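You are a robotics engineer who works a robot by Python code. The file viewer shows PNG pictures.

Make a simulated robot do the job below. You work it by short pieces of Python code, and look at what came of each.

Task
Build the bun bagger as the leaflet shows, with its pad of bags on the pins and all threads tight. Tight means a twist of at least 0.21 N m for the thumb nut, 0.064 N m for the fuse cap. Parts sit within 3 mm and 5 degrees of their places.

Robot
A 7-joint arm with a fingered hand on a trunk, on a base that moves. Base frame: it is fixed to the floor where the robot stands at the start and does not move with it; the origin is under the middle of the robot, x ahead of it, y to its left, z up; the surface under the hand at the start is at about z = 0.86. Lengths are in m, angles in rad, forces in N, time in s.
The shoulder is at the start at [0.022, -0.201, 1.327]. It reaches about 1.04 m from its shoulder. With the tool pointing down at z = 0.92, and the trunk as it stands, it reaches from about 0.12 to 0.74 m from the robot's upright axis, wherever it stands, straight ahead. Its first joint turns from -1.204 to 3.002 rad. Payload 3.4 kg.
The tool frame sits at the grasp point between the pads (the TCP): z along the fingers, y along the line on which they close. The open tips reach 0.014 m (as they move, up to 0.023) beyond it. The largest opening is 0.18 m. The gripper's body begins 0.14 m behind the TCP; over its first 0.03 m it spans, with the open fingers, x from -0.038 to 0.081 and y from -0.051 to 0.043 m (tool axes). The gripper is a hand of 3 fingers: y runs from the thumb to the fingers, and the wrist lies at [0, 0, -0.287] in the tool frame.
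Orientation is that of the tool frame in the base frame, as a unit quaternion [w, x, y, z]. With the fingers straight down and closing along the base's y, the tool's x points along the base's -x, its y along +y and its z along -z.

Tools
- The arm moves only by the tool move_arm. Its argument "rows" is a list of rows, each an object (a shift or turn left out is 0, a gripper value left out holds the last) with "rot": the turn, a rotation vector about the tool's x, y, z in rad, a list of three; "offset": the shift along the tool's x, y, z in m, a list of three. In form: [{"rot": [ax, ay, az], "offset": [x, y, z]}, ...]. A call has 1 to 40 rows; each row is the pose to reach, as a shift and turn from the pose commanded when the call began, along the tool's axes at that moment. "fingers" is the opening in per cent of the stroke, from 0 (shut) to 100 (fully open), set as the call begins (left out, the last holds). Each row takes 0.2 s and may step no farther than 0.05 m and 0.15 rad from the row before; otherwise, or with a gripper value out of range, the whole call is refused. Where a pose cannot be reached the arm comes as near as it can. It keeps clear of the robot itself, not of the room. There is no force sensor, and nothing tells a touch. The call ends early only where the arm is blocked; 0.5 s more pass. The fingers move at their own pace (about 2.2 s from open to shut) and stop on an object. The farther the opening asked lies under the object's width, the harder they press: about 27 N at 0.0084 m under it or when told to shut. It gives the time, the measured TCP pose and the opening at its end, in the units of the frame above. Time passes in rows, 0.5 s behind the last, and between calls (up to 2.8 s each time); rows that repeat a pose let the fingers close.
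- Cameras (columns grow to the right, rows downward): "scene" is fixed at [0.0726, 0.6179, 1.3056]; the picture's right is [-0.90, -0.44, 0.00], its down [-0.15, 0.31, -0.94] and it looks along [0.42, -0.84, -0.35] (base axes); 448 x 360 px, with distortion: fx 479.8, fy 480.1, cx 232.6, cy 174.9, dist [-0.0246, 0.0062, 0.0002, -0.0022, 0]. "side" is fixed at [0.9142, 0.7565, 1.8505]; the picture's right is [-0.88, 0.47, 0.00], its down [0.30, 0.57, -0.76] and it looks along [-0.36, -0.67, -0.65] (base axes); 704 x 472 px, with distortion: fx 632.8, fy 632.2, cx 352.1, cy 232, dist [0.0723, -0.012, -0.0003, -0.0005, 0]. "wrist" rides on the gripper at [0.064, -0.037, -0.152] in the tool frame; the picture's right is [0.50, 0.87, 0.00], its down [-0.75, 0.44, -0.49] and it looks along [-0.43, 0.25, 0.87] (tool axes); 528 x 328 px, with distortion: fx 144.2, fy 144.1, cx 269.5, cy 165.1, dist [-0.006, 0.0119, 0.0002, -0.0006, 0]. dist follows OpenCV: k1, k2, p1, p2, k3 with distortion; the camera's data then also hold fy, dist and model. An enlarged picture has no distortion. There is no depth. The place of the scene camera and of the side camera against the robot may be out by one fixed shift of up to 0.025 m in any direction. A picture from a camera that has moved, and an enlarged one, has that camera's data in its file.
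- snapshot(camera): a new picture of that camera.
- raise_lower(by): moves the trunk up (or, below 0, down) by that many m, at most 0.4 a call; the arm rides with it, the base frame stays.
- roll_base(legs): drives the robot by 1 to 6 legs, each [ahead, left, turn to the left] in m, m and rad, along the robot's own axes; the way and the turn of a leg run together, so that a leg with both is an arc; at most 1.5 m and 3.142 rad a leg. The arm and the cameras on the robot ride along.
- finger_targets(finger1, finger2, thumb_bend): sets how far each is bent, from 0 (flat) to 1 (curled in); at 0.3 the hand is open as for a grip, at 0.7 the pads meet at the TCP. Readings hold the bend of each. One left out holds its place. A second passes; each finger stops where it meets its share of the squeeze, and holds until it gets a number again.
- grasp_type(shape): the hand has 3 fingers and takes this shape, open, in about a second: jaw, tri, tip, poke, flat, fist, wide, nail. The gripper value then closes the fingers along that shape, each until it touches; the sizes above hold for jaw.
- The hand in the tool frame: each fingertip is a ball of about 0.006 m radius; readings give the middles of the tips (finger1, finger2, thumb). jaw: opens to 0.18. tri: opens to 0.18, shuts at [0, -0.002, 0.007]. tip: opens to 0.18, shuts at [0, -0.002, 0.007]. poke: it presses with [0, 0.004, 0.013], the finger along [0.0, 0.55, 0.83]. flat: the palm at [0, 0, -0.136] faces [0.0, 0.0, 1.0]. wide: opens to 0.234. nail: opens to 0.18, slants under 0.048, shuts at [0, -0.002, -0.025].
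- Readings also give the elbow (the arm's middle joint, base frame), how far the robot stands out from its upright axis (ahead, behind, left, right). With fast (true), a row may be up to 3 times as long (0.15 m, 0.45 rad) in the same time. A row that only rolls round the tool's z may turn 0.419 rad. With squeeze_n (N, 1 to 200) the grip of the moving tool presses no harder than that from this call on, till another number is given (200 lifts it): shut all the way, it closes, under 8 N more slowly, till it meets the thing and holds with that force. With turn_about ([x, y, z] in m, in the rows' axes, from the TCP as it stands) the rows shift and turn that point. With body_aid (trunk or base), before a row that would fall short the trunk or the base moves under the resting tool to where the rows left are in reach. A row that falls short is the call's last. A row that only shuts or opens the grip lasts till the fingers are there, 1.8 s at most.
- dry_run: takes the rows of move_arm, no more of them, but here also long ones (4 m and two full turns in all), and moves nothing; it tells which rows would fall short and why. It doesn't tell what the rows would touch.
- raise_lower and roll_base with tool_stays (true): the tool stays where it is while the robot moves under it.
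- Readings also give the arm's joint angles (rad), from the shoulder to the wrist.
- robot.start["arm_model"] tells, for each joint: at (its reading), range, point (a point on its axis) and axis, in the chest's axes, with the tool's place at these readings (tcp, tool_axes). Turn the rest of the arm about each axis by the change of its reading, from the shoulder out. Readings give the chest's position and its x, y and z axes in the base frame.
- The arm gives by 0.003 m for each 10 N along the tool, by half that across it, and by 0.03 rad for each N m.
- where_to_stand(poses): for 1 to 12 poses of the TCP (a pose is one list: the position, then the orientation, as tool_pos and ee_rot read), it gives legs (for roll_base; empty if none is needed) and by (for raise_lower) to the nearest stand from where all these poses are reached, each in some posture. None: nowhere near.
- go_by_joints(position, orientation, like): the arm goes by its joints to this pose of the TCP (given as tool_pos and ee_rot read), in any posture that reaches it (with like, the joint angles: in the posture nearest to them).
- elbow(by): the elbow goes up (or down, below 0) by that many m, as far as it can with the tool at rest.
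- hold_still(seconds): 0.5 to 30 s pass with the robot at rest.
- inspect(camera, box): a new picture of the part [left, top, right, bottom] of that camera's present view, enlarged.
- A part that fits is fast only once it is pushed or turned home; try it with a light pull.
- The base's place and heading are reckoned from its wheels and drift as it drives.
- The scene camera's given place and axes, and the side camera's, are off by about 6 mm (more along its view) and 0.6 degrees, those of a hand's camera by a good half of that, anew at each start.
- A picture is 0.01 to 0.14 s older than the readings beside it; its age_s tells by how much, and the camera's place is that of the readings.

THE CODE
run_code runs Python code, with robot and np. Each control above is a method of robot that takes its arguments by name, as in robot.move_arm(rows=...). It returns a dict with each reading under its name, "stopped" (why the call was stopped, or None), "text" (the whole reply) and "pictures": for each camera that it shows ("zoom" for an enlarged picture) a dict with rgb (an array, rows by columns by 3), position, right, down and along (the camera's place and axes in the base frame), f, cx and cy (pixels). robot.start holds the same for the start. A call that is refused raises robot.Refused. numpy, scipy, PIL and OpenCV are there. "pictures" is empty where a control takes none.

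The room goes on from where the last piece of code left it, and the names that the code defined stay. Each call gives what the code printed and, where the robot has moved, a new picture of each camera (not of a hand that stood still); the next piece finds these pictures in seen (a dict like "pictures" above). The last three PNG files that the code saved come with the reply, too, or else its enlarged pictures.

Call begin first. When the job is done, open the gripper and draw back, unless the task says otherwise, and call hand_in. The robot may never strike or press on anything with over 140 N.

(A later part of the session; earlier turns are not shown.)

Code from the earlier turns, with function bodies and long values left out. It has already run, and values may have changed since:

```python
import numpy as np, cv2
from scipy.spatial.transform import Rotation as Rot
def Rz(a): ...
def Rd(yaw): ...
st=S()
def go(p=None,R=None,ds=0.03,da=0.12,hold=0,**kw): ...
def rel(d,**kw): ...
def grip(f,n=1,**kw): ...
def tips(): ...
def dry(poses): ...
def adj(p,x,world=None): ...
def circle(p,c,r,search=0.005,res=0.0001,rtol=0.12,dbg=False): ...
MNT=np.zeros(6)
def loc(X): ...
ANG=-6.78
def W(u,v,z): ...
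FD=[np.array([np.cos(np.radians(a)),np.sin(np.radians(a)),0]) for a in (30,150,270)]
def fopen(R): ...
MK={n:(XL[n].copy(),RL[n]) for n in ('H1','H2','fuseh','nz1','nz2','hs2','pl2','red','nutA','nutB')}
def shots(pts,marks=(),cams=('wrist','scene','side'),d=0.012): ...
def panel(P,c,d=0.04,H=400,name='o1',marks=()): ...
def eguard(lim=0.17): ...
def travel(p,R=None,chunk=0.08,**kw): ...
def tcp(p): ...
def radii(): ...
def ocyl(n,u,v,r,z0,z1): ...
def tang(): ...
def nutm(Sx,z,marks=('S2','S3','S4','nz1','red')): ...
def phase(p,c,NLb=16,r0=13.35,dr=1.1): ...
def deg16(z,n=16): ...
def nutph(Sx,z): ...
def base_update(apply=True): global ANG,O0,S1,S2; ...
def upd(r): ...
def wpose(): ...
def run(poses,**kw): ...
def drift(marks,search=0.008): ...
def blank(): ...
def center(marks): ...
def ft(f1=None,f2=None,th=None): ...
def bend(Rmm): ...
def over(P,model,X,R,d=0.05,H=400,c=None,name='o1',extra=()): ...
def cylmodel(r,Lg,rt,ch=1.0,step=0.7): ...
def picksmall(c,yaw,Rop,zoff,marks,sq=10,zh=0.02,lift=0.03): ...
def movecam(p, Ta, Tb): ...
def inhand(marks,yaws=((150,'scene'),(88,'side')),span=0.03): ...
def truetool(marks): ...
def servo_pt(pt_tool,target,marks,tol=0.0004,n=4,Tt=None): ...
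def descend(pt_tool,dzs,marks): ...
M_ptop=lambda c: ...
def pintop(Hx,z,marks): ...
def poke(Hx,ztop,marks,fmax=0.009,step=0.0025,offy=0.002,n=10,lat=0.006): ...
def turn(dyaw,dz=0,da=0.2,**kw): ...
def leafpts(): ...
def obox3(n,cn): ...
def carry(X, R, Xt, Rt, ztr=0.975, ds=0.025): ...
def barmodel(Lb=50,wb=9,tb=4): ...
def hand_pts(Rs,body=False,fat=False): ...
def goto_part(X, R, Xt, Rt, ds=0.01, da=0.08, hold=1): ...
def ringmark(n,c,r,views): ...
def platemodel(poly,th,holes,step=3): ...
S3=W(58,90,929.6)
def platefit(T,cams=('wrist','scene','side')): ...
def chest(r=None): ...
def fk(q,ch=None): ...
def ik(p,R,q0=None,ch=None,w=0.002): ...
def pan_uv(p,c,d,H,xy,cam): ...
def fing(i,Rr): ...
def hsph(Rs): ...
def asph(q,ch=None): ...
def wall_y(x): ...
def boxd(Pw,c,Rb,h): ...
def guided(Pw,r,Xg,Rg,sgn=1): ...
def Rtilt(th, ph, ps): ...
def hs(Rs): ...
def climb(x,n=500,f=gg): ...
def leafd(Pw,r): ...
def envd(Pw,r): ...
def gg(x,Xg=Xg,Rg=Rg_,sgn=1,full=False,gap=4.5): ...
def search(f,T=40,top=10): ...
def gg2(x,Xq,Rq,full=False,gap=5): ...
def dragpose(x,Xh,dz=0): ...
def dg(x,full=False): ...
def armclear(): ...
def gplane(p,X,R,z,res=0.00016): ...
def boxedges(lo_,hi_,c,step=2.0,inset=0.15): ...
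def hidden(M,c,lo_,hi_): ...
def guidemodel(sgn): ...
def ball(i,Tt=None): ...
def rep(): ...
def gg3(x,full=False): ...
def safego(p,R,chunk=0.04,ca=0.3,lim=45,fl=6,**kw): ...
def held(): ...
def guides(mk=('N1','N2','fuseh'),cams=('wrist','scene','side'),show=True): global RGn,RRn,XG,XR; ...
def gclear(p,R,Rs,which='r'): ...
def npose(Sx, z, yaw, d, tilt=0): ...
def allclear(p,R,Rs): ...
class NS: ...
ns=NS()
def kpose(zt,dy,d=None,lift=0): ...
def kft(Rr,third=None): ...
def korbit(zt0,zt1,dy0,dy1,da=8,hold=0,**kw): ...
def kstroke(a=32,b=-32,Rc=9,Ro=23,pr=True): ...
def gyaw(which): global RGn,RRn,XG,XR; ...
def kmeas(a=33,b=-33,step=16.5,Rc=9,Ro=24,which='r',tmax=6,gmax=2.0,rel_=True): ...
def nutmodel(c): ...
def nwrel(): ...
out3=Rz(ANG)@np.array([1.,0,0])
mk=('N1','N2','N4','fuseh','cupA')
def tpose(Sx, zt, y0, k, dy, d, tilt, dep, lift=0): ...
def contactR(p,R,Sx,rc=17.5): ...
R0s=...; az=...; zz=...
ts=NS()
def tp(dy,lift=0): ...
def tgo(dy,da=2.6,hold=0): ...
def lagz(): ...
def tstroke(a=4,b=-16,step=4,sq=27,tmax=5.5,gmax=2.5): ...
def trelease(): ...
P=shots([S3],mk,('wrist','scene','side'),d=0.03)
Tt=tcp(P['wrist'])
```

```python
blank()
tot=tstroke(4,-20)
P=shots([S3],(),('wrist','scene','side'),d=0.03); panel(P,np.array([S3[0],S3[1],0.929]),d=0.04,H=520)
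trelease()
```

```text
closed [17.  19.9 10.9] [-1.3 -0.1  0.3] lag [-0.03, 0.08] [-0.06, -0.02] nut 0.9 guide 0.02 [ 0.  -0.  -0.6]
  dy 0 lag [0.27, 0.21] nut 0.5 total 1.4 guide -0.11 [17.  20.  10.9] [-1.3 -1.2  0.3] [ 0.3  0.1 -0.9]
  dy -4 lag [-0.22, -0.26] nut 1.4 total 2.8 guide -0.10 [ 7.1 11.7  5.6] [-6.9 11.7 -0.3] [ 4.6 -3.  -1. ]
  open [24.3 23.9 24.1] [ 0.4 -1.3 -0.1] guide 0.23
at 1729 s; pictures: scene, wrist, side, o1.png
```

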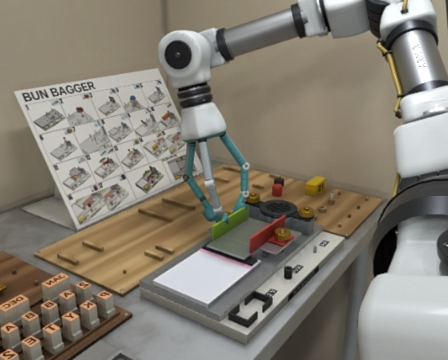

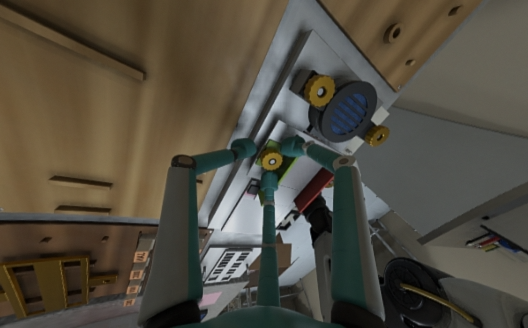

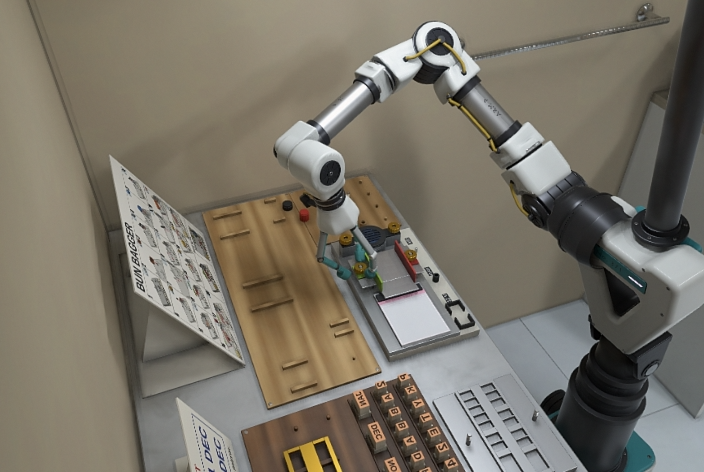

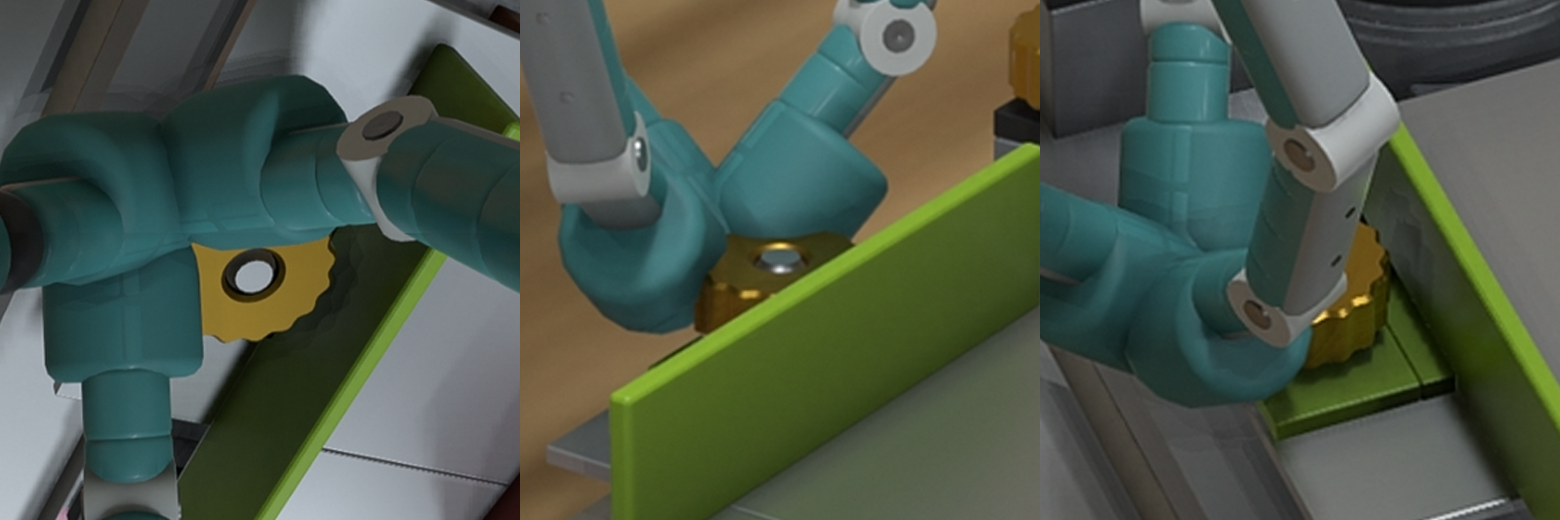

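```python
blank()
go(*tp(0,0.05),ds=0.006,hold=1)
base_update(apply=False); z,Pn=nutm(S3,0.9294); P=guides(mk)
for k,y0 in ((2,82.5),(1,-37.5)):
  for tilt in (8,12):
    for d in (0,2):
        row=[]
        for dy in (6,0,-6,-12):
            p_,R_=tpose(S3,0.9294,y0,k,dy,d,tilt,0.004); c_=contactR(p_,R_,S3,15); Rs=[c[0] for c in c_]; row.append((min(gclear(p_,R_,Rs,'g')),min(gclear(p_,R_,[20,20,20],'g'))))
            if dy==0: az=[round((np.degrees(np.arctan2(c[1][1]-S3[1],c[1][0]-S3[0]))-ANG+180)%360-180) for c in c_]; zz=[round(float(c[1][2])*1000,1) for c in c_]; R0s=np.round(Rs,1)
        print(k,tilt,d,az,zz,R0s,row)
```

```text
base: shift mm [-3.61 -0.16] turn -0.759 n 8 res 0.37
  nut top [('side', np.float64(0.92945), 0.74)]
wfix: none
green loc [ 58.3  91.9 915.8] rot [ 0.   -2.51 -0.09] {'wrist': '94/297', 'scene': '100/200', 'side': '54/296'}
red loc [-59.3  90.  915.2] rot [ -0.15   0.32 178.61] {'wrist': '29/205', 'scene': '125/295', 'side': '124/263'}
2 8 0 [-120, 120, 0] [925.2, 925.2, 922.0] [15.  15.  15.2] [(-3.0, -5.4), (-0.8, -2.5), (-2.9, -5.3), (-5.0, -6.5)]
2 8 2 [-114, 114, 0] [925.2, 925.2, 922.3] [15.8 15.8 13.5] [(-1.9, -3.7), (0.5, -0.8), (-1.9, -3.5), (-3.8, -6.3)]
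2 12 0 [-120, 120, 0] [925.1, 925.1, 920.3] [15.  15.  15.5] [(-2.0, -4.4), (0.4, -1.5), (-1.9, -4.3), (-4.1, -6.1)]
2 12 2 [-114, 114, 0] [925.2, 925.2, 920.7] [15.8 15.8 13.8] [(-0.8, -2.7), (1.7, 0.2), (-0.7, -2.6), (-2.9, -5.3)]
1 8 0 [120, 0, -120] [925.2, 922.0, 925.2] [15.  15.2 15. ] [(-3.0, -5.4), (-0.8, -2.5), (0.6, -2.0), (-1.2, -4.3)]
1 8 2 [114, 0, -114] [925.2, 922.3, 925.2] [15.8 13.5 15.8] [(-1.9, -3.7), (0.5, -0.8), (1.9, -0.3), (-0.0, -2.6)]
1 12 0 [120, 0, -120] [925.1, 920.3, 925.1] [15.  15.5 15. ] [(-2.0, -4.4), (0.4, -1.5), (1.5, -1.1), (-0.4, -3.3)]
1 12 2 [114, 0, -114] [925.2, 920.7, 925.2] [15.8 13.8 15.8] [(-0.8, -2.7), (1.7, 0.2), (2.9, 0.7), (0.9, -1.6)]
at 1731 s; pictures: scene, wrist, side, o1.png
```

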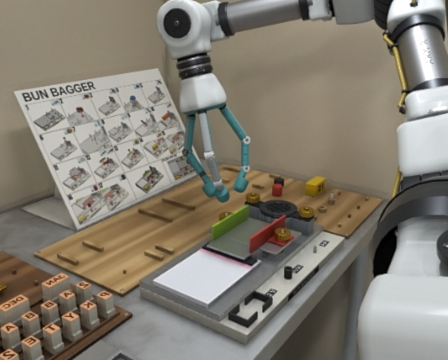

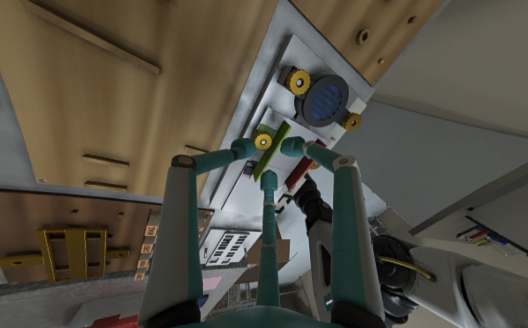

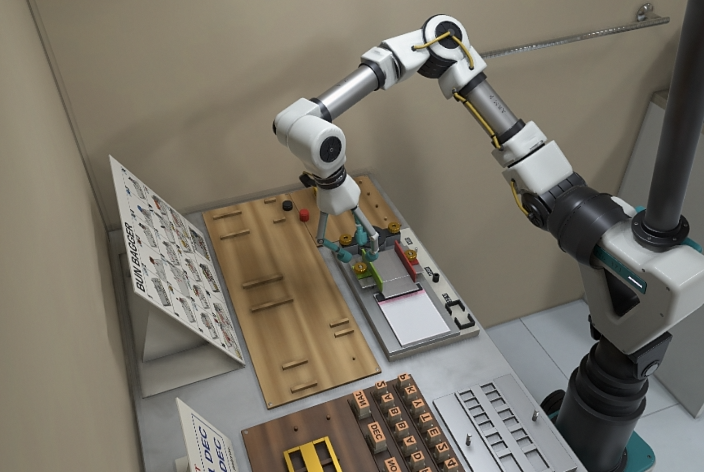

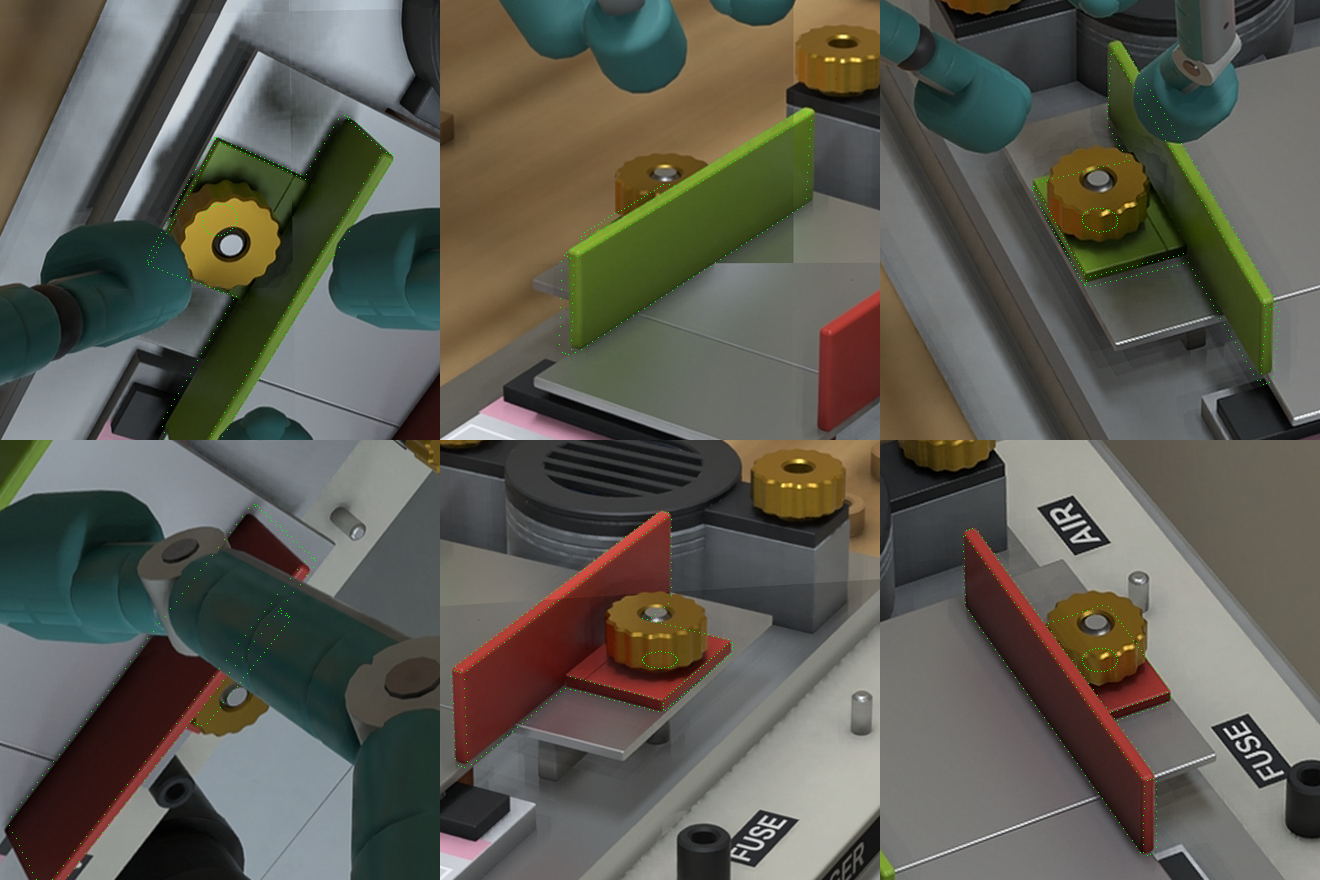

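```python
blank()
XG=W(58.3,89.5,915.6)
go([S3[0],S3[1],0.99],Rd(82.5),ds=0.015); st.yaw=82.5
eguard(); turn(-60,da=0.2); drift(mk); eguard(); turn(-60,da=0.2); grip(fopen(0.0205),n=1)
ts.y0=-37.5; ts.k=1; ts.d=2; ts.tilt=12; ts.dep=0.004; ts.dy=-3
print(dry([tp(-3,0.028),tp(-3),tp(-16)]))
go(*tp(-3,0.028),ds=0.01,da=0.08,hold=2); center(mk); go(*tp(-3,0.014),ds=0.004,hold=1); center(mk); go(*tp(-3),ds=0.003,hold=1); st.yaw=-40.5
P=shots([S3],mk,('wrist','scene','side'),d=0.03); Tt=tcp(P['wrist']); print([loc(ball(i,Tt)) for i in range(3)],gyaw('g'),radii(),st.r['joint angles'])
panel(P,np.array([S3[0],S3[1],0.929]),d=0.04,H=520)
```

```text
wfix [-0.5 -2.1  0.2  0.   0.1 -0.9] {'N1': 0.01, 'N4': 0.04, 'fuseh': 0.02}
wfix [-0.  -0.   0.1 -0.5 -0.  -0.3] {'N1': 0.04, 'N2': 0.08, 'N4': 0.06, 'fuseh': 0.02}
drift [-0.0014  0.0002  0.    ] 0.10498899786690809
every row is in reach
fingertips at the last pose, as now bent (base frame): [[0.457, -0.075, 0.927], [0.478, -0.103, 0.92], [0.443, -0.107, 0.927]]
tcp err [ 1.7  2.5 -0.7]
tcp err [-0.8 -0.2  0.2]
wfix [-0.   0.2  1.4  0.1  0.1 -1.2] {'N2': 0.07, 'N4': 0.06, 'cupA': 0.02}
[array([ 49.4, 107.6, 924.8]), array([ 79. ,  89.2, 919. ]), array([ 47.4,  72.8, 926.3])] 0.24 (array([20.1, 20.6, 20.8]), array([7.4, 7.1, 6.5])) [-0.07, 2.346, 0.091, 1.801, -0.798, 1.386, 2.505]
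at 1741 s; pictures: scene, wrist, side, o1.png
```

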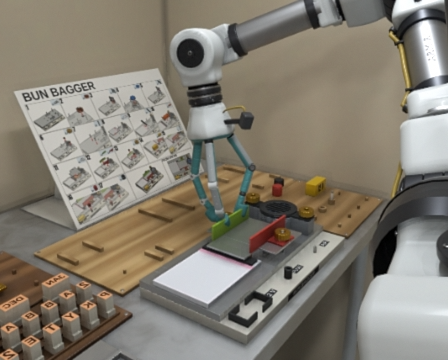

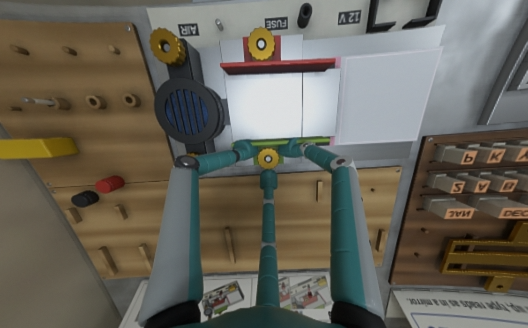

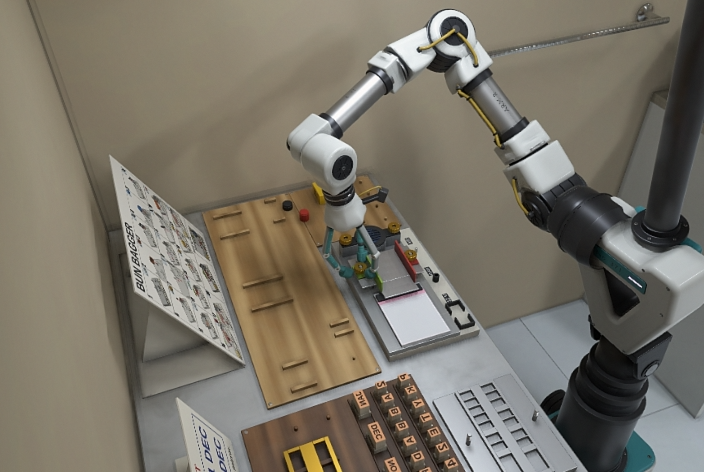

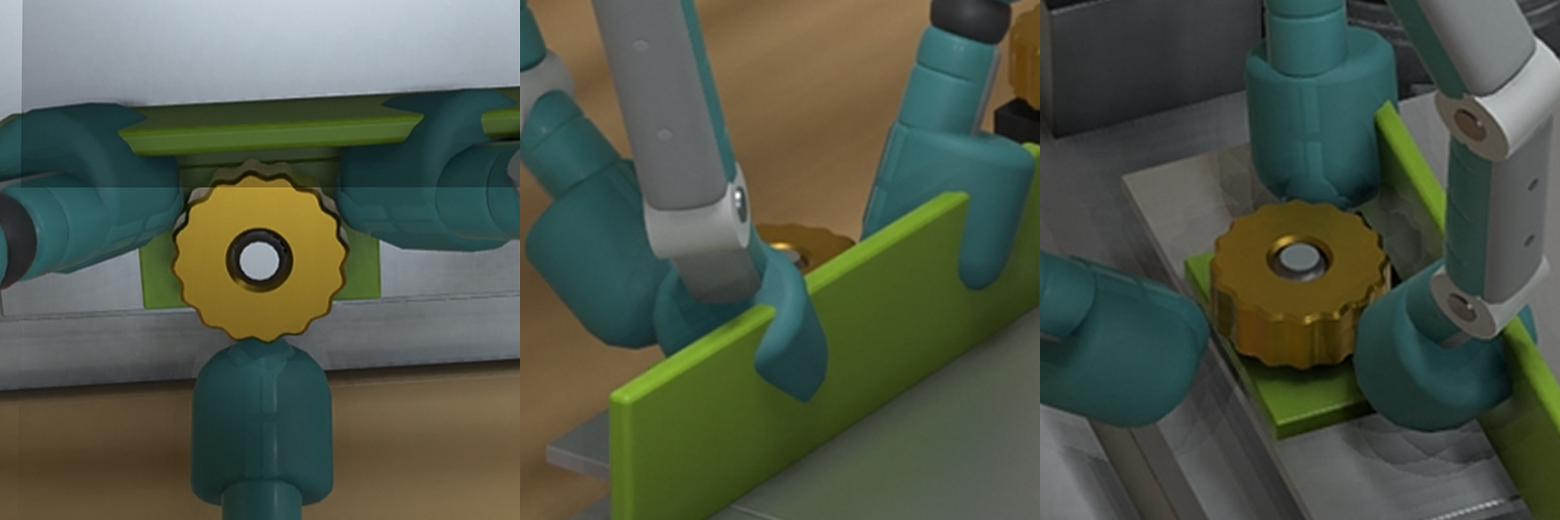

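```python
blank()
st.p=st.p-out3*0.0011; go(*tp(ts.dy),hold=1)
tot=tstroke(2,-22,sq=22)
P=shots([S3],(),('wrist','scene','side'),d=0.03); panel(P,np.array([S3[0],S3[1],0.929]),d=0.04,H=520)
def trelease():
    grip(fopen(0.0185),n=2); l=lagz(); tgo(-3); grip(fopen(0.0205),n=1); print('  open',l,radii()[0],tang(),'guide %.2f'%gyaw(ts.which))
trelease()
```

```text
closed [19.  14.2 16.7] [ 0.6 -0.4 -0.3] lag [-0.17, -0.32] [-0.08, -0.07] nut -0.1 guide 0.24 [ 0.  -2.4 -0.5]
  dy -2 lag [0.29, 0.3] nut 0.6 total 0.5 guide 0.28 [19.1 14.2 16.7] [-0.3 -0.4 -0.3] [ 0.1 -2.6 -0.4]
  dy -6 lag [0.57, 0.6] nut 0.5 total 0.9 guide 0.28 [18.7 13.4 16.7] [-2.4 -1.1 -0.3] [-1.8 -2.3  0.2]
  dy -10 lag [0.31, 0.28] nut -0.7 total 0.2 guide 0.28 [19.8 14.3 16.7] [-1.8 -1.9 -0.3] [-2.2 -2.3  0.2]
  dy -14 lag [0.35, 0.32] nut 2.4 total 2.6 guide 0.28 [19.3 14.3 16.7] [-3.2 -1.9 -0.3] [-2.1 -2.2 -0. ]
  dy -18 lag [1.01, 0.97] nut 3.1 total 5.7 guide 0.22 [19.3 13.5 16.7] [-1.7 -1.5 -0.3] [-0.5 -2.8 -0. ]
  dy -22 lag [1.38, 1.46] nut 1.8 total 7.5 guide 0.01 [21.3 12.2 16.7] [-1.5 -1.3 -0.3] [-0.6 -3.7 -1.2]
  open [0.74, 0.79] [22.  15.2 17.5] [-4.2 -0.1  0.3] guide 0.19
at 1753 s; pictures: scene, wrist, side, o1.png
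```

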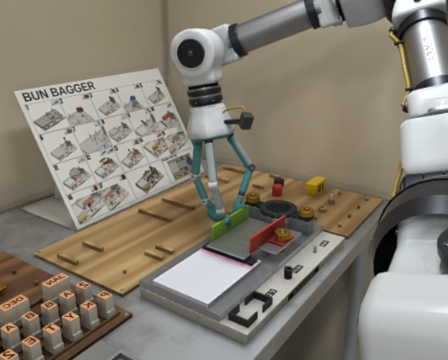

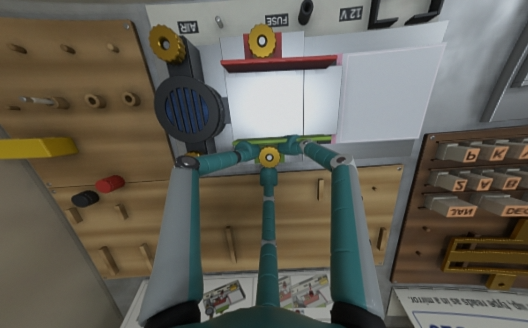

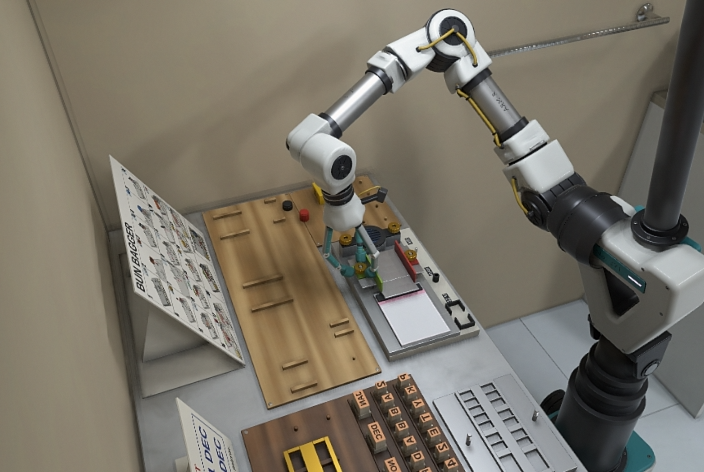

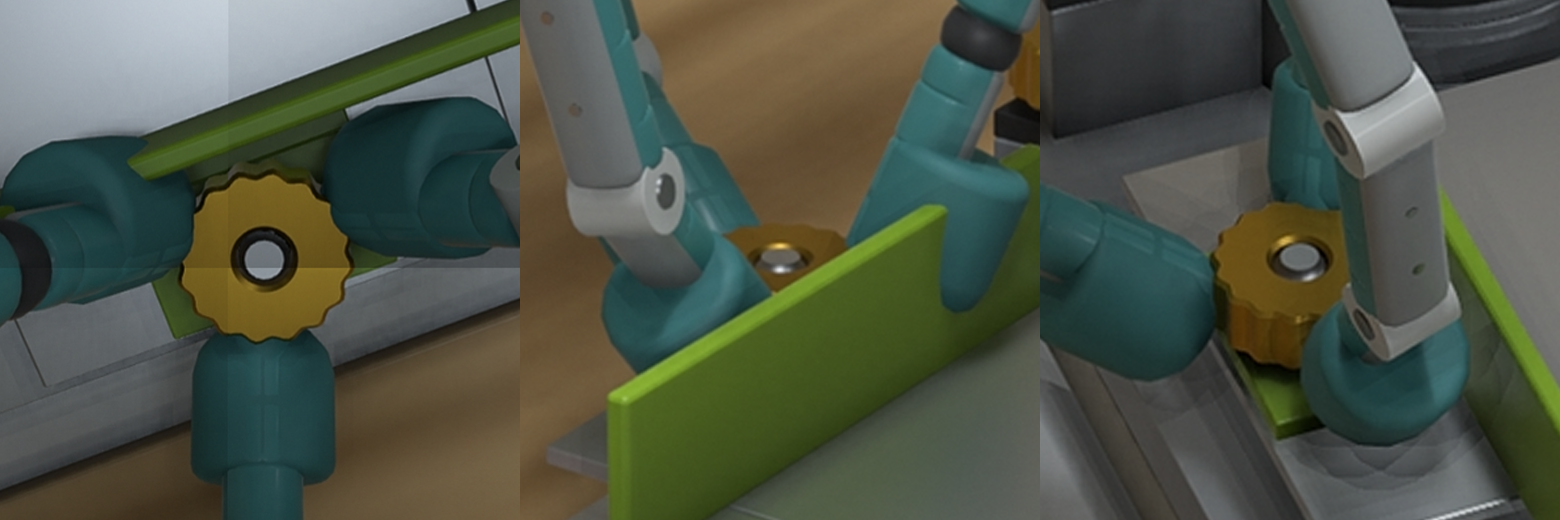

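```python
blank()
T=np.array([S3[0],S3[1],0.9294]); o=circle(P['wrist'],T,0.0052,search=0.003,rtol=0.03); print('loaded phase',deg16(phase(P['wrist'],o['X']-[0,0,0.0003])))
print('now',nutph(S3,0.9294)); grip(fopen(0.0215),n=3); print(radii(),tang(),nutph(S3,0.9294),gyaw('g'))
P2=shots([S3],(),('wrist','scene','side'),d=0.03); panel(P2,np.array([S3[0],S3[1],0.929]),d=0.04,H=520)
for nm,PP_ in (('loaded',P),('now',P2)):
    o=circle(PP_['side'],T,0.0052,search=0.003,rtol=0.03); z_=phase(PP_['side'],o['X']-[0,0,0.0003]); print(nm,'side',deg16(z_),abs(z_))
```

```text
loaded phase 10.59862670519945
now 12.211570013000072
(array([22. , 15.2, 19.5]), array([6.9, 4.7, 5.8])) [-4.2 -5.   0.3] 11.888154748615428 0.2
loaded side 15.298932755835864 0.01842935850342327
now side 16.033634425500704 0.021100081769175355
at 1754 s; pictures: scene, wrist, side, o1.png
```

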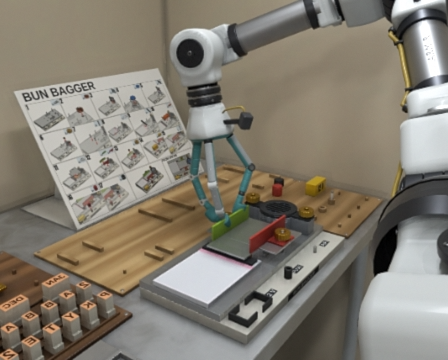

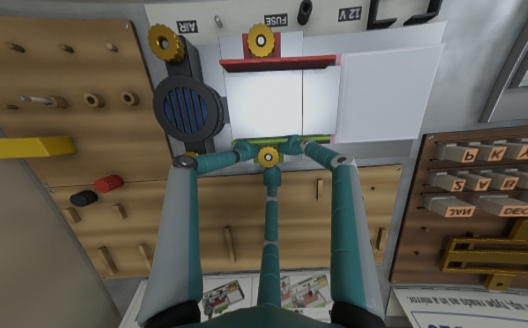

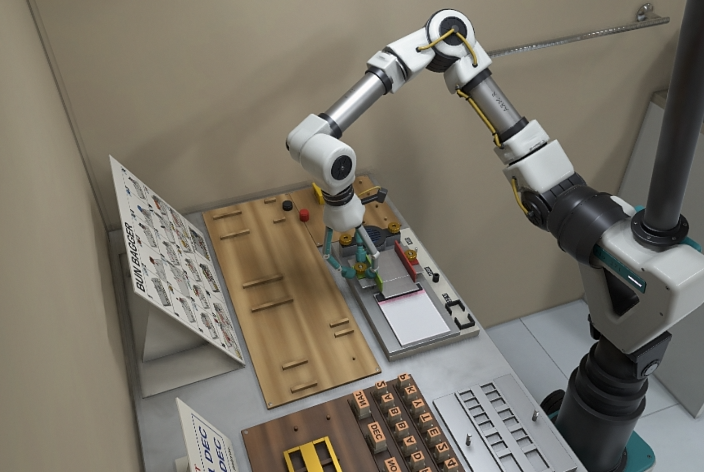

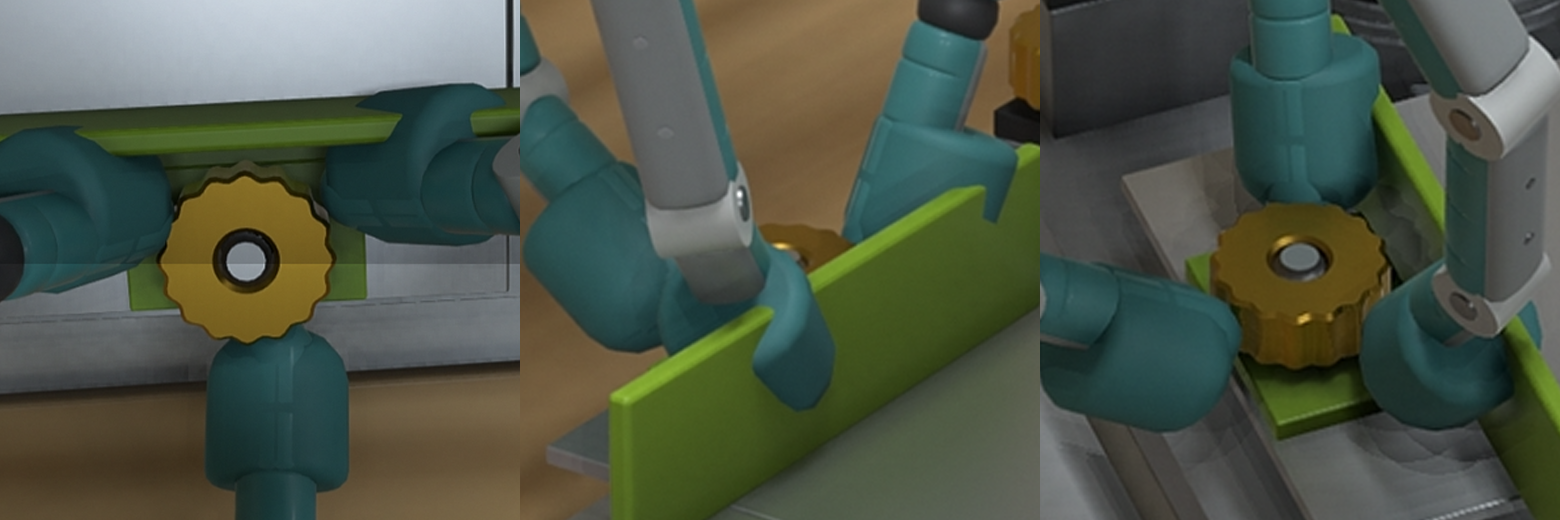

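```python
blank()
print(st.r['width'],st.r['bend'],tips()*1000,np.round((st.mp-st.p)*1000,1))
ft(bend(22),bend(24),bend(21)); print(radii(),tang(),np.round((st.mp-st.p)*1000,1))
upd(robot.hold_still(seconds=1)); print(radii(),tang(),nutph(S3,0.9294),gyaw('g'),lagz())
```

```text
0.0316 [0.63, 0.67, 0.63] [[ 20.8   7.2   6.9]
 [-10.   11.5   4.7]
 [  0.3 -19.5   5.8]] [-0.5 -1.3 -0. ]
(array([24.1, 24.1, 22.3]), array([8.3, 6.7, 6.7])) [ 0.6 -1.8 -0.5] [-1.3 -0.6  0.1]
(array([24.1, 24.2, 22.3]), array([8.3, 6.9, 6.7])) [ 0.6 -1.1 -0.5] 12.374236347821476 0.08 [-0.19, -0.16]
at 1756 s; pictures: scene, wrist, side
```

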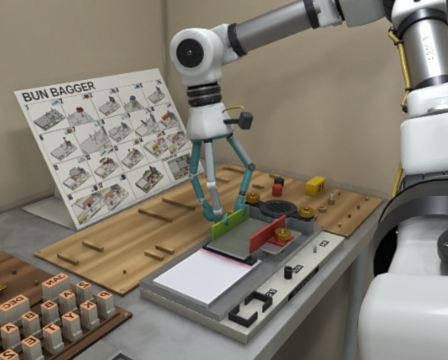

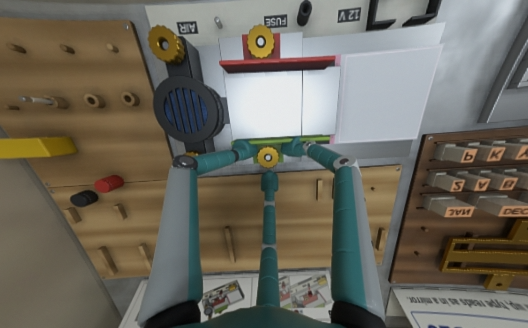

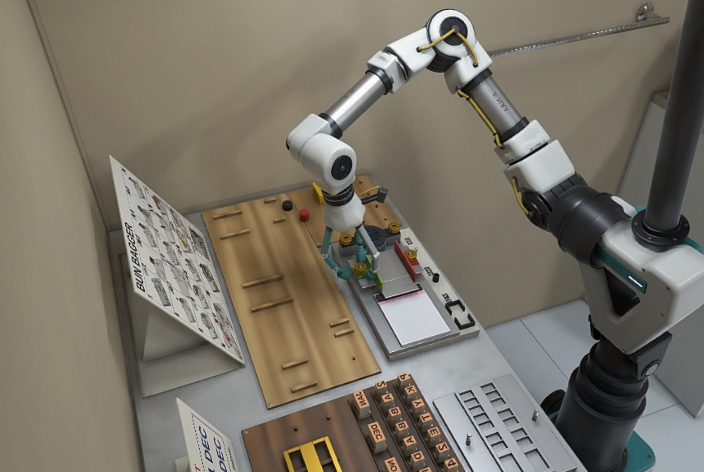

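```python
blank()
def trelease():
    b=[bend(21.5)]*3; b[ts.k]=bend(23); l0=lagz(); ft(*b); upd(robot.hold_still(seconds=0.5)); l=lagz(); tgo(-3); print('  open: lag',l0,'->',l,radii()[0],tang(),'guide %.2f'%gyaw(ts.which),'phase %.1f'%nutph(ts.S,ts.z))
ft(bend(21.5),bend(23),bend(21.5)); center(mk); go(*tp(-3),hold=1)
tgo(1)
for dy in (-2,-5,-8): tgo(dy); print('free',dy,lagz())
tot=tstroke(5,-19,sq=27)
trelease()
```

```text
tcp err [ 1.1  0.1 -0.3]
free -2 [0.02, -0.08]
free -5 [0.14, 0.06]
free -8 [0.08, 0.24]
  closed [18.6 14.2 15.6] [ 3.2 -2.2 -0.2] lag [-0.23, -0.03] [0.08, 0.07] nut -0.8 guide 0.16 [-1.7 -2.  -1.5]
  dy 1 lag [0.52, 0.56] nut 0.8 total -0.0 guide -0.12 [18.9 14.2 17.4] [ 2.3 -2.2 -0.2] [-1.5 -1.8 -1.6]
  dy -3 lag [0.63, 0.58] nut 1.3 total 1.2 guide 0.10 [17.9 14.6 17.4] [ 1.  -2.5 -0.2] [-1.1 -1.8 -1.7]
  dy -7 lag [0.34, 0.23] nut 5.8 total 7.1 guide -0.00 [17.9 14.6 16.2] [2.2 2.2 0.3] [-1.9 -1.8 -0.3]
  dy -11 lag [0.29, 0.25] nut 0.6 total 7.7 guide 0.15 [19.3 13.5 16.2] [1.2 1.1 0.3] [-1.7 -3.  -0. ]
  dy -15 lag [0.71, 0.78] nut 0.3 total 8.0 guide 0.12 [19.9 13.7 16.1] [ 0.5 -0.2 -0.4] [-1.7 -3.8  0.3]
  dy -19 lag [0.25, 0.31] nut 1.5 total 9.5 guide 0.20 [21.  13.3 16.1] [-0.7 -0.9 -0.4] [-1.7 -4.1  0.4]
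  open: lag [0.25, 0.31] -> [0.32, 0.33] [19.6 25.  23.3] [ 4.7 -1.2  0.6] guide 0.07 phase 3.7
at 1774 s; pictures: scene, wrist, side
```

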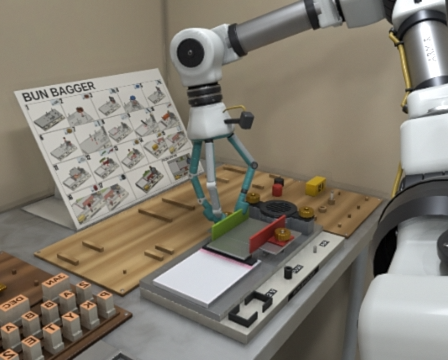

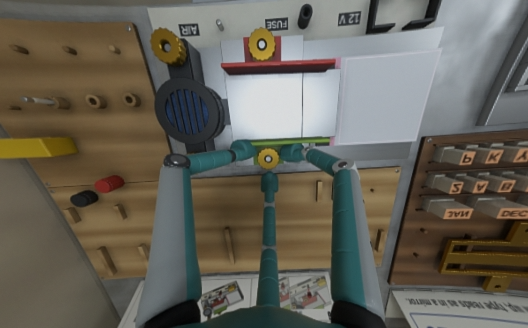

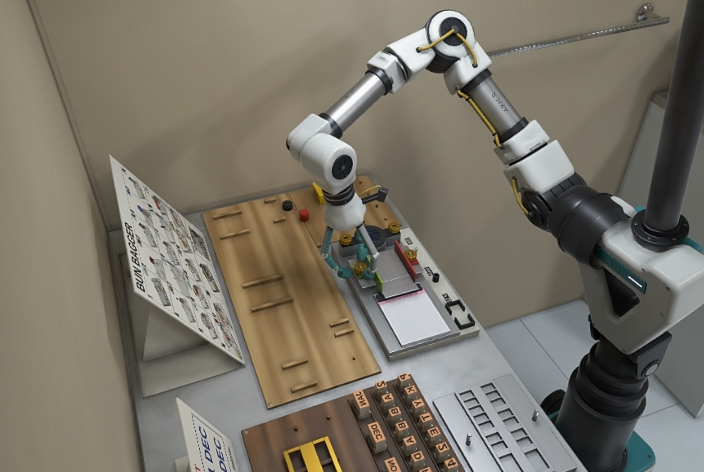

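```python
blank()
def treset():
    b=[bend(22)]*3; b[ts.k]=bend(23)
    for i in range(3):
        if np.abs(tang()).max()<2 and radii()[0].min()>19.5: break
        b=[x-0.004 for x in b]; ft(*b)
    center(mk); go(*tp(-3),hold=1)
for i in range(3):
    treset(); p0=nutph(ts.S,ts.z); print('start',radii()[0],tang(),'phase %.1f'%p0)
    tot=tstroke(5,-19,sq=27); trelease(); adv=(p0-nutph(ts.S,ts.z)+4)%22.5-4; print('ADVANCE %.1f'%adv)
    if adv<2: break
base_update(apply=False)
```

```text
tcp err [ 0.7 -1.   1.4]
start [24.6 25.1 22.5] [-0.2 -0.9 -0.1] phase 3.6
  closed [15.8 14.9 18.8] [ 5.4 -0.3 -0.3] lag [-0.68, -0.73] [-0.19, -0.15] nut 0.7 guide 0.20 [-1.9  0.1 -0.3]
  dy 1 lag [0.44, 0.35] nut -0.9 total -0.2 guide 0.09 [15.9 14.9 18.8] [ 3.2 -1.7 -0.3] [-1.5 -0.  -0.5]
  dy -3 lag [0.56, 0.59] nut 0.2 total 0.1 guide 0.13 [16.3 14.9 18.8] [ 1.6 -1.7 -0.3] [-2.3  0.2 -1.7]
  dy -7 lag [0.57, 0.52] nut 0.4 total 0.5 guide 0.09 [16.5 14.3 18.8] [ 0.3 -1.6 -0.3] [-1.9  0.  -1.8]
  dy -11 lag [0.81, 0.76] nut 3.1 total 3.6 guide 0.06 [16.5 14.3 18.8] [ 0.3 -1.6 -0.3] [-1.  -0.1 -1.1]
  dy -15 lag [0.8, 0.85] nut 4.6 total 8.2 guide 0.03 [17.3 14.3 18.8] [ 2.2 -1.6 -0.3] [-0.7 -0.2 -1.1]
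  dy -19 lag [0.9, 0.91] nut 0.5 total 8.8 guide -0.05 [17.4 12.7 18.8] [ 1.1 -1.6 -0.3] [-0.2 -1.5 -2.1]
  open: lag [0.9, 0.91] -> [0.29, 0.39] [22.3 24.1 21.2] [-0.  -2.  -0.1] guide 0.06 phase 17.2
ADVANCE 8.8
tcp err [-0.  -0.2 -1.1]
start [24.6 23.9 23.7] [0.6 0.  0.1] phase 17.7
  closed [16.5 17.1 17.1] [ 1.4  0.6 -0.6] lag [-0.36, -0.37] [0.05, 0.1] nut 0.2 guide 0.01 [-3.4  0.2 -1. ]
  dy 1 lag [0.09, 0.09] nut 2.8 total 3.0 guide -0.11 [15.4 16.8 17.1] [ 0.5 -1.   0.1] [-3.   0.3 -1.1]
  dy -3 lag [0.16, 0.2] nut -2.9 total 0.1 guide 0.04 [16.  15.7 17.1] [-0.2 -1.3  0.1] [-3.5 -0.4 -0.1]
  dy -7 lag [0.64, 0.64] nut 1.0 total 1.1 guide 0.05 [16.5 15.7 17.1] [ 0.2 -2.3  0.1] [-3.7 -0.5 -0.2]
  dy -11 lag [0.65, 0.61] nut 5.2 total 6.3 guide -0.04 [16.5 15.7 17.1] [ 0.2 -1.8  0.1] [-3.   0.1 -0.2]
  dy -15 lag [1.25, 1.3] nut 1.8 total 8.1 guide -0.16 [18.1 14.4 17.1] [ 0.2 -2.1  0.1] [-3.2  0.2 -0.8]
  dy -19 lag [1.84, 1.85] nut 1.7 total 9.8 guide -0.21 [18.6 14.4 16.1] [-0.2 -2.1 -0.3] [-2.7 -2.3 -0.8]
  open: lag [1.84, 1.85] -> [0.29, 0.42] [21.1 23.9 21.3] [-0.4 -0.6 -0.3] guide -0.02 phase 9.8
ADVANCE 8.0
tcp err [-1.1  1.2  0. ]
start [21.6 25.1 24. ] [ 0.1 -1.2  0.5] phase 9.7
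  closed [17.1 14.6 16.6] [ 2.   0.3 -0.2] lag [-0.33, -0.26] [-0.14, -0.01] nut -0.3 guide -0.05 [-2.4 -1.7 -0.2]
  dy 1 lag [0.19, 0.33] nut 0.2 total -0.1 guide -0.23 [18.3 14.2 16.6] [ 0.9 -1.5 -0.2] [-2.1 -1.9 -0.4]
  dy -3 lag [0.62, 0.68] nut 0.4 total 0.2 guide -0.08 [18.9 14.2 16.6] [-0.4 -2.  -0.2] [-0.7 -2.5 -0.3]
  dy -7 lag [0.61, 0.49] nut 0.3 total 0.5 guide -0.11 [19.4 13.5 16.6] [-1.  -2.9 -0.2] [-0.8 -2.8 -0.7]
  dy -11 lag [0.61, 0.61] nut 0.5 total 1.0 guide -0.06 [19.4 15.7 16.6] [-1.  -3.  -0.2] [-2.3 -2.   0.3]
  dy -15 lag [0.61, 0.71] nut 0.6 total 1.6 guide -0.10 [19.4 13.6 16.6] [-1.  -3.1 -0.2] [-2.4 -1.9  0.2]
  dy -19 lag [1.15, 1.19] nut 3.5 total 5.1 guide -0.10 [19.4 13.  16.6] [-1.  -2.5 -0.2] [-2.1 -2.1  0.4]
  open: lag [1.15, 1.19] -> [0.53, 0.51] [21.4 25.2 28. ] [-0.6 -2.3  0.3] guide -0.22 phase 5.2
ADVANCE 4.4
base: shift mm [-3.66 -0.13] turn -0.762 n 8 res 0.33
at 1815 s; pictures: scene, wrist, side
```

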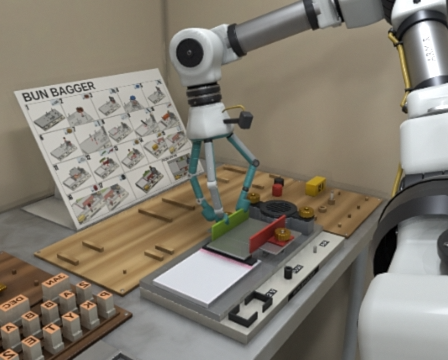

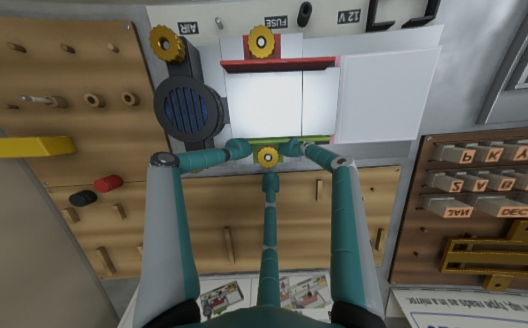

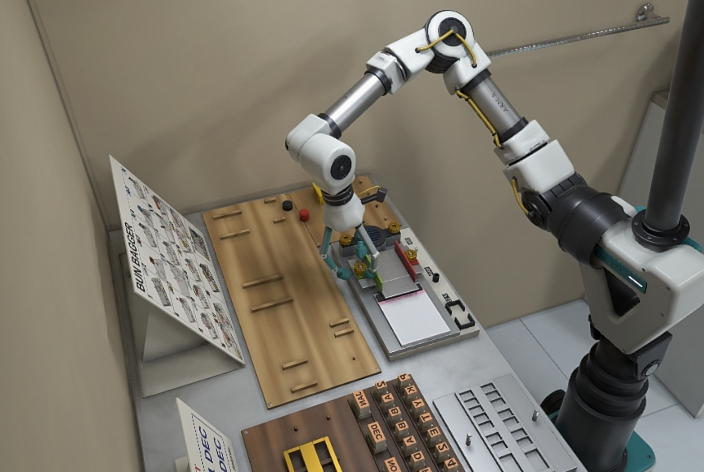

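```python
blank()
for i in range(2):
    treset(); p0=nutph(ts.S,ts.z); print('start',radii()[0],tang(),'phase %.1f'%p0)
    tot=tstroke(5,-19,sq=27); trelease(); adv=(p0-nutph(ts.S,ts.z)+4)%22.5-4; print('ADVANCE %.1f'%adv)
    if adv<2.5: break
treset(); go(*tp(-3,0.05),ds=0.005,hold=1)
z,Pn=nutm(S3,0.9293); P=guides(mk)
```

```text
tcp err [ 0.1  0.1 -0.2]
start [23.7 24.  22.5] [-0.8  0.  -0.2] phase 5.4
  closed [16.9 14.8 18.2] [ 2.4 -2.   0.1] lag [-0.15, -0.16] [0.15, 0.18] nut 0.4 guide -0.13 [-0.9 -0.7  1.4]
  dy 1 lag [0.6, 0.59] nut 0.5 total 0.9 guide -0.39 [17.8 14.6 17.1] [ 0.8 -2.  -0.1] [-1.6 -1.5 -1. ]
  dy -3 lag [0.48, 0.44] nut -0.2 total 0.7 guide -0.12 [17.5 13.5 17.6] [ 0.4 -2.5  0.8] [-1.  -1.4 -1.1]
  dy -7 lag [0.57, 0.62] nut 0.4 total 1.1 guide -0.12 [18.4 14.1 17.6] [ 0.4 -3.2  0.8] [-0.3 -2.  -0.6]
  dy -11 lag [0.73, 0.88] nut 4.2 total 5.3 guide -0.05 [18.4 13.1 17.6] [ 0.4 -2.6  0.8] [-0.3 -1.8 -0.7]
  dy -15 lag [1.07, 1.06] nut 7.1 total 12.4 guide -0.12 [19.3 13.4 15.3] [ 4.  13.3 -0.5] [-4.3 -2.1  0.5]
  open: lag [1.07, 1.06] -> [0.19, 0.3] [22.3 24.2 17.3] [ 4.9 -0.3 -0.2] guide -0.26 phase 16.5
ADVANCE 11.3
tcp err [-0.2 -0.2  0.6]
start [24.  24.2 23.7] [ 0.2 -0.3 -0.3] phase 16.0
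  closed [17.6 16.1 16.6] [ 1.7 -0.6  0.4] lag [-0.29, -0.23] [0.11, 0.08] nut 0.0 guide -0.17 [-2.6 -1.   0.1]
  dy 1 lag [0.22, 0.24] nut 0.7 total 0.7 guide -0.14 [17.6 14.6 16.6] [ 1.7 -2.3  0.4] [-2.7 -1.  -0.1]
  dy -3 lag [0.42, 0.53] nut 0.2 total 0.9 guide -0.12 [18.1 15.8 16.6] [ 0.  -3.8  0.4] [-2.1 -2.2 -0.4]
  dy -7 lag [0.05, 0.2] nut -1.7 total -0.8 guide -0.09 [19.6 12.4 10.5] [10.4 12.1  0.1] [-6.3 -6.4 -0.3]
  open: lag [0.05, 0.2] -> [0.15, 0.11] [ 9.1 25.4 24. ] [-3.   0.   0.3] guide -0.22 phase 17.3
ADVANCE -1.2
tcp err [ 1.2 -0.2 -0.4]
  nut top [('side', np.float64(0.92934), 0.75), ('scene', np.float64(0.92924), 0.5)]
wfix [ 2.1  0.6 -0.   0.6  0.2 -0.3] {'N2': 0.05, 'N4': 0.11, 'fuseh': 0.05, 'cupA': 0.02}
green loc [ 57.4  89.5 915.2] rot [ 0.21 -0.52 -0.59] {'wrist': '96/248', 'scene': '51/193', 'side': '96/296'}
red loc [-59.2  89.9 915.1] rot [ -0.16   0.01 178.64] {'wrist': '83/244', 'scene': '113/295', 'side': '117/263'}
at 1844 s; pictures: scene, wrist, side, o1.png
```

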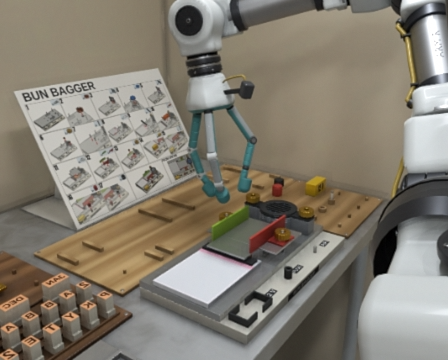

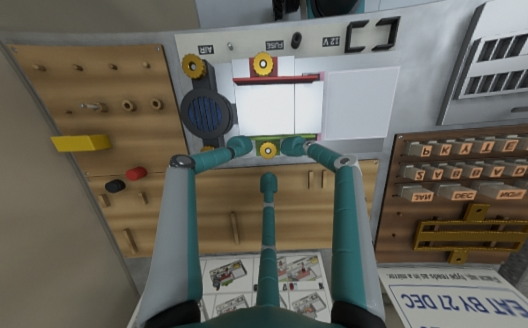

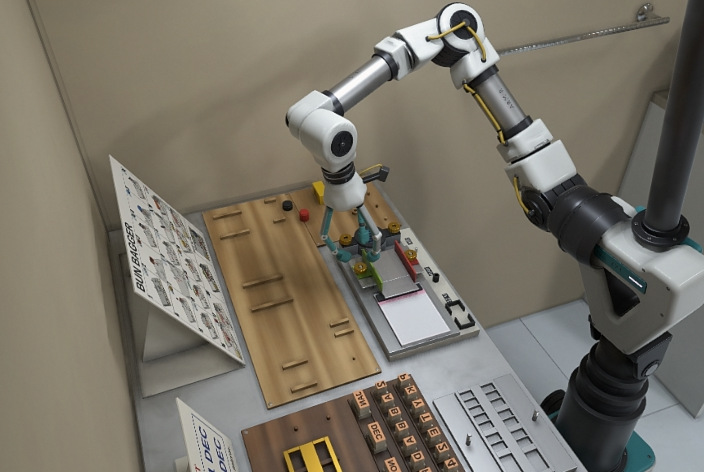

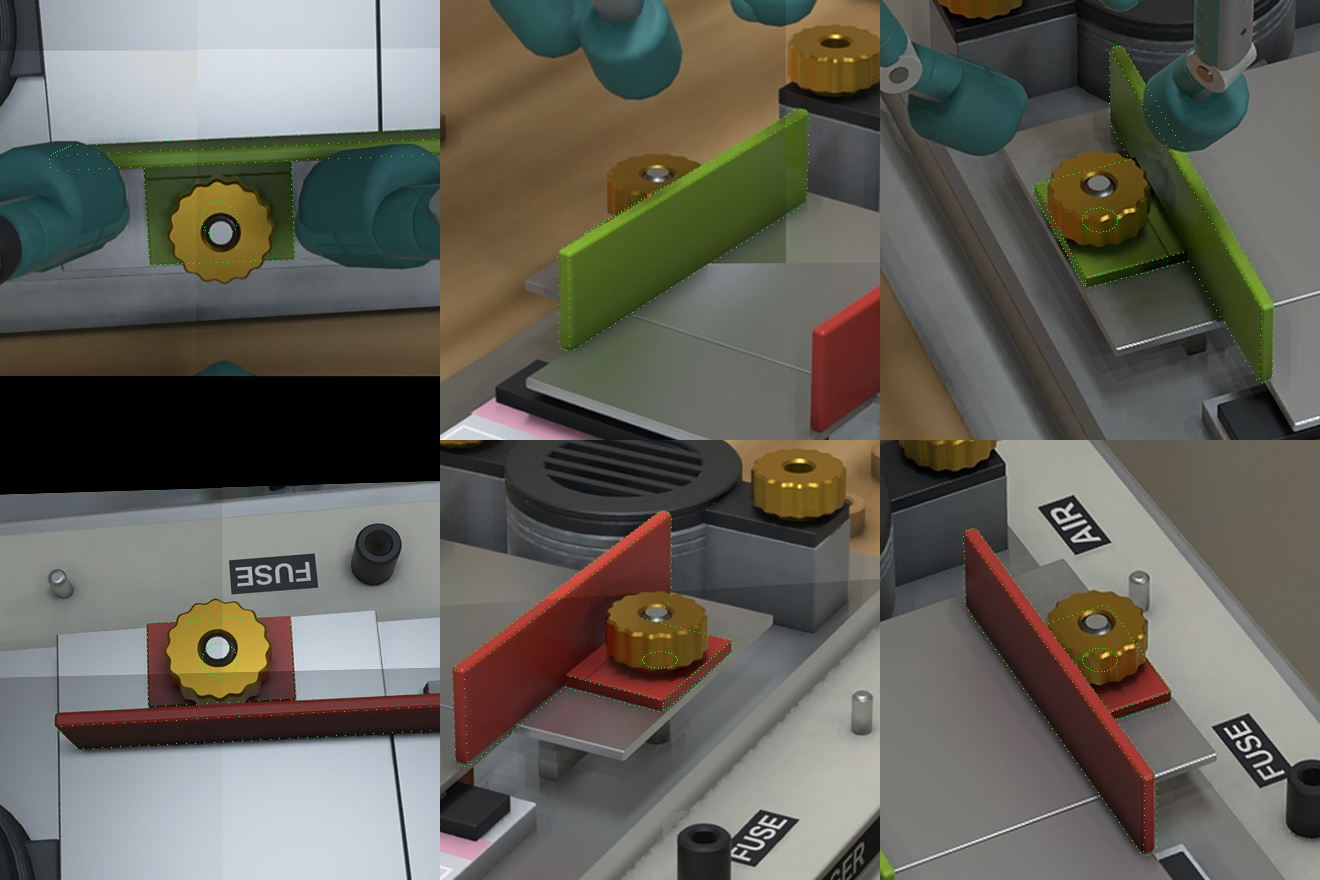

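```python
blank()
base_update(apply=True); S3=W(58,90,929.6); S4=W(-58,90,929.6)
for n,l in (('N1',(58,0,937.6)),('N2',(-58,0,937.6)),('N4',(-58,90,929.25)),('N3',(58,90,929.25))): MK[n]=(W(*l),0.0052)
ocyl('N3',58,90,13.8,915.3,929.3); mk=('N1','N2','N3','fuseh','cupA')
go([S3[0],S3[1],0.99],Rd(-40.5),ds=0.015); st.yaw=-40.5
travel([S4[0],S4[1],0.99],139.5,da=0.2); grip(fopen(0.0205),n=1)
ts.S=S4; ts.z=0.92925; ts.y0=142.5-1.4; ts.which='r'; ts.dy=-3
print(dry([tp(-3,0.028),tp(-3),tp(-19),tp(5)]))
go(*tp(-3,0.028),ds=0.01,da=0.08,hold=2); center(mk); go(*tp(-3,0.014),ds=0.004,hold=1); center(mk); go(*tp(-3),ds=0.003,hold=1); st.yaw=ts.y0-3
P=shots([S4],mk,('wrist','scene','side'),d=0.03); Tt=tcp(P['wrist']); print([loc(ball(i,Tt)) for i in range(3)],gyaw('r'),radii(),st.r['joint angles'])
print([loc(tp(-3)[0]+tp(-3)[1]@(FD[i]*0.0205+[0,0,0.009])) for i in range(3)])
panel(P,np.array([S4[0],S4[1],0.929]),d=0.04,H=520)
```

```text
base: shift mm [-3.67 -0.11] turn -0.763 n 8 res 0.33
Traceback (most recent call last):
  File "code201", line 6, in <module>
    travel([S4[0],S4[1],0.99],139.5,da=0.2); grip(fopen(0.0205),n=1)
    ~~~~~~^^^^^^^^^^^^^^^^^^^^^^^^^^^^^^^^^
  File "code31", line 13, in travel
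    r=go(pi,Ri,**kw); kw.pop('fingers',None)
  File "code6", line 38, in go
    return run(interp(st.p,st.R,p,R,ds,da)+[(p,R)]*hold,**kw)
  File "code70", line 21, in run
    r=robot.move_arm(rows=rows_for(ch),**kw); kw.pop('fingers',None)
Refused: row 1 steps farther than a row can; nothing moved
at 1845 s; pictures: scene, wrist, side
```

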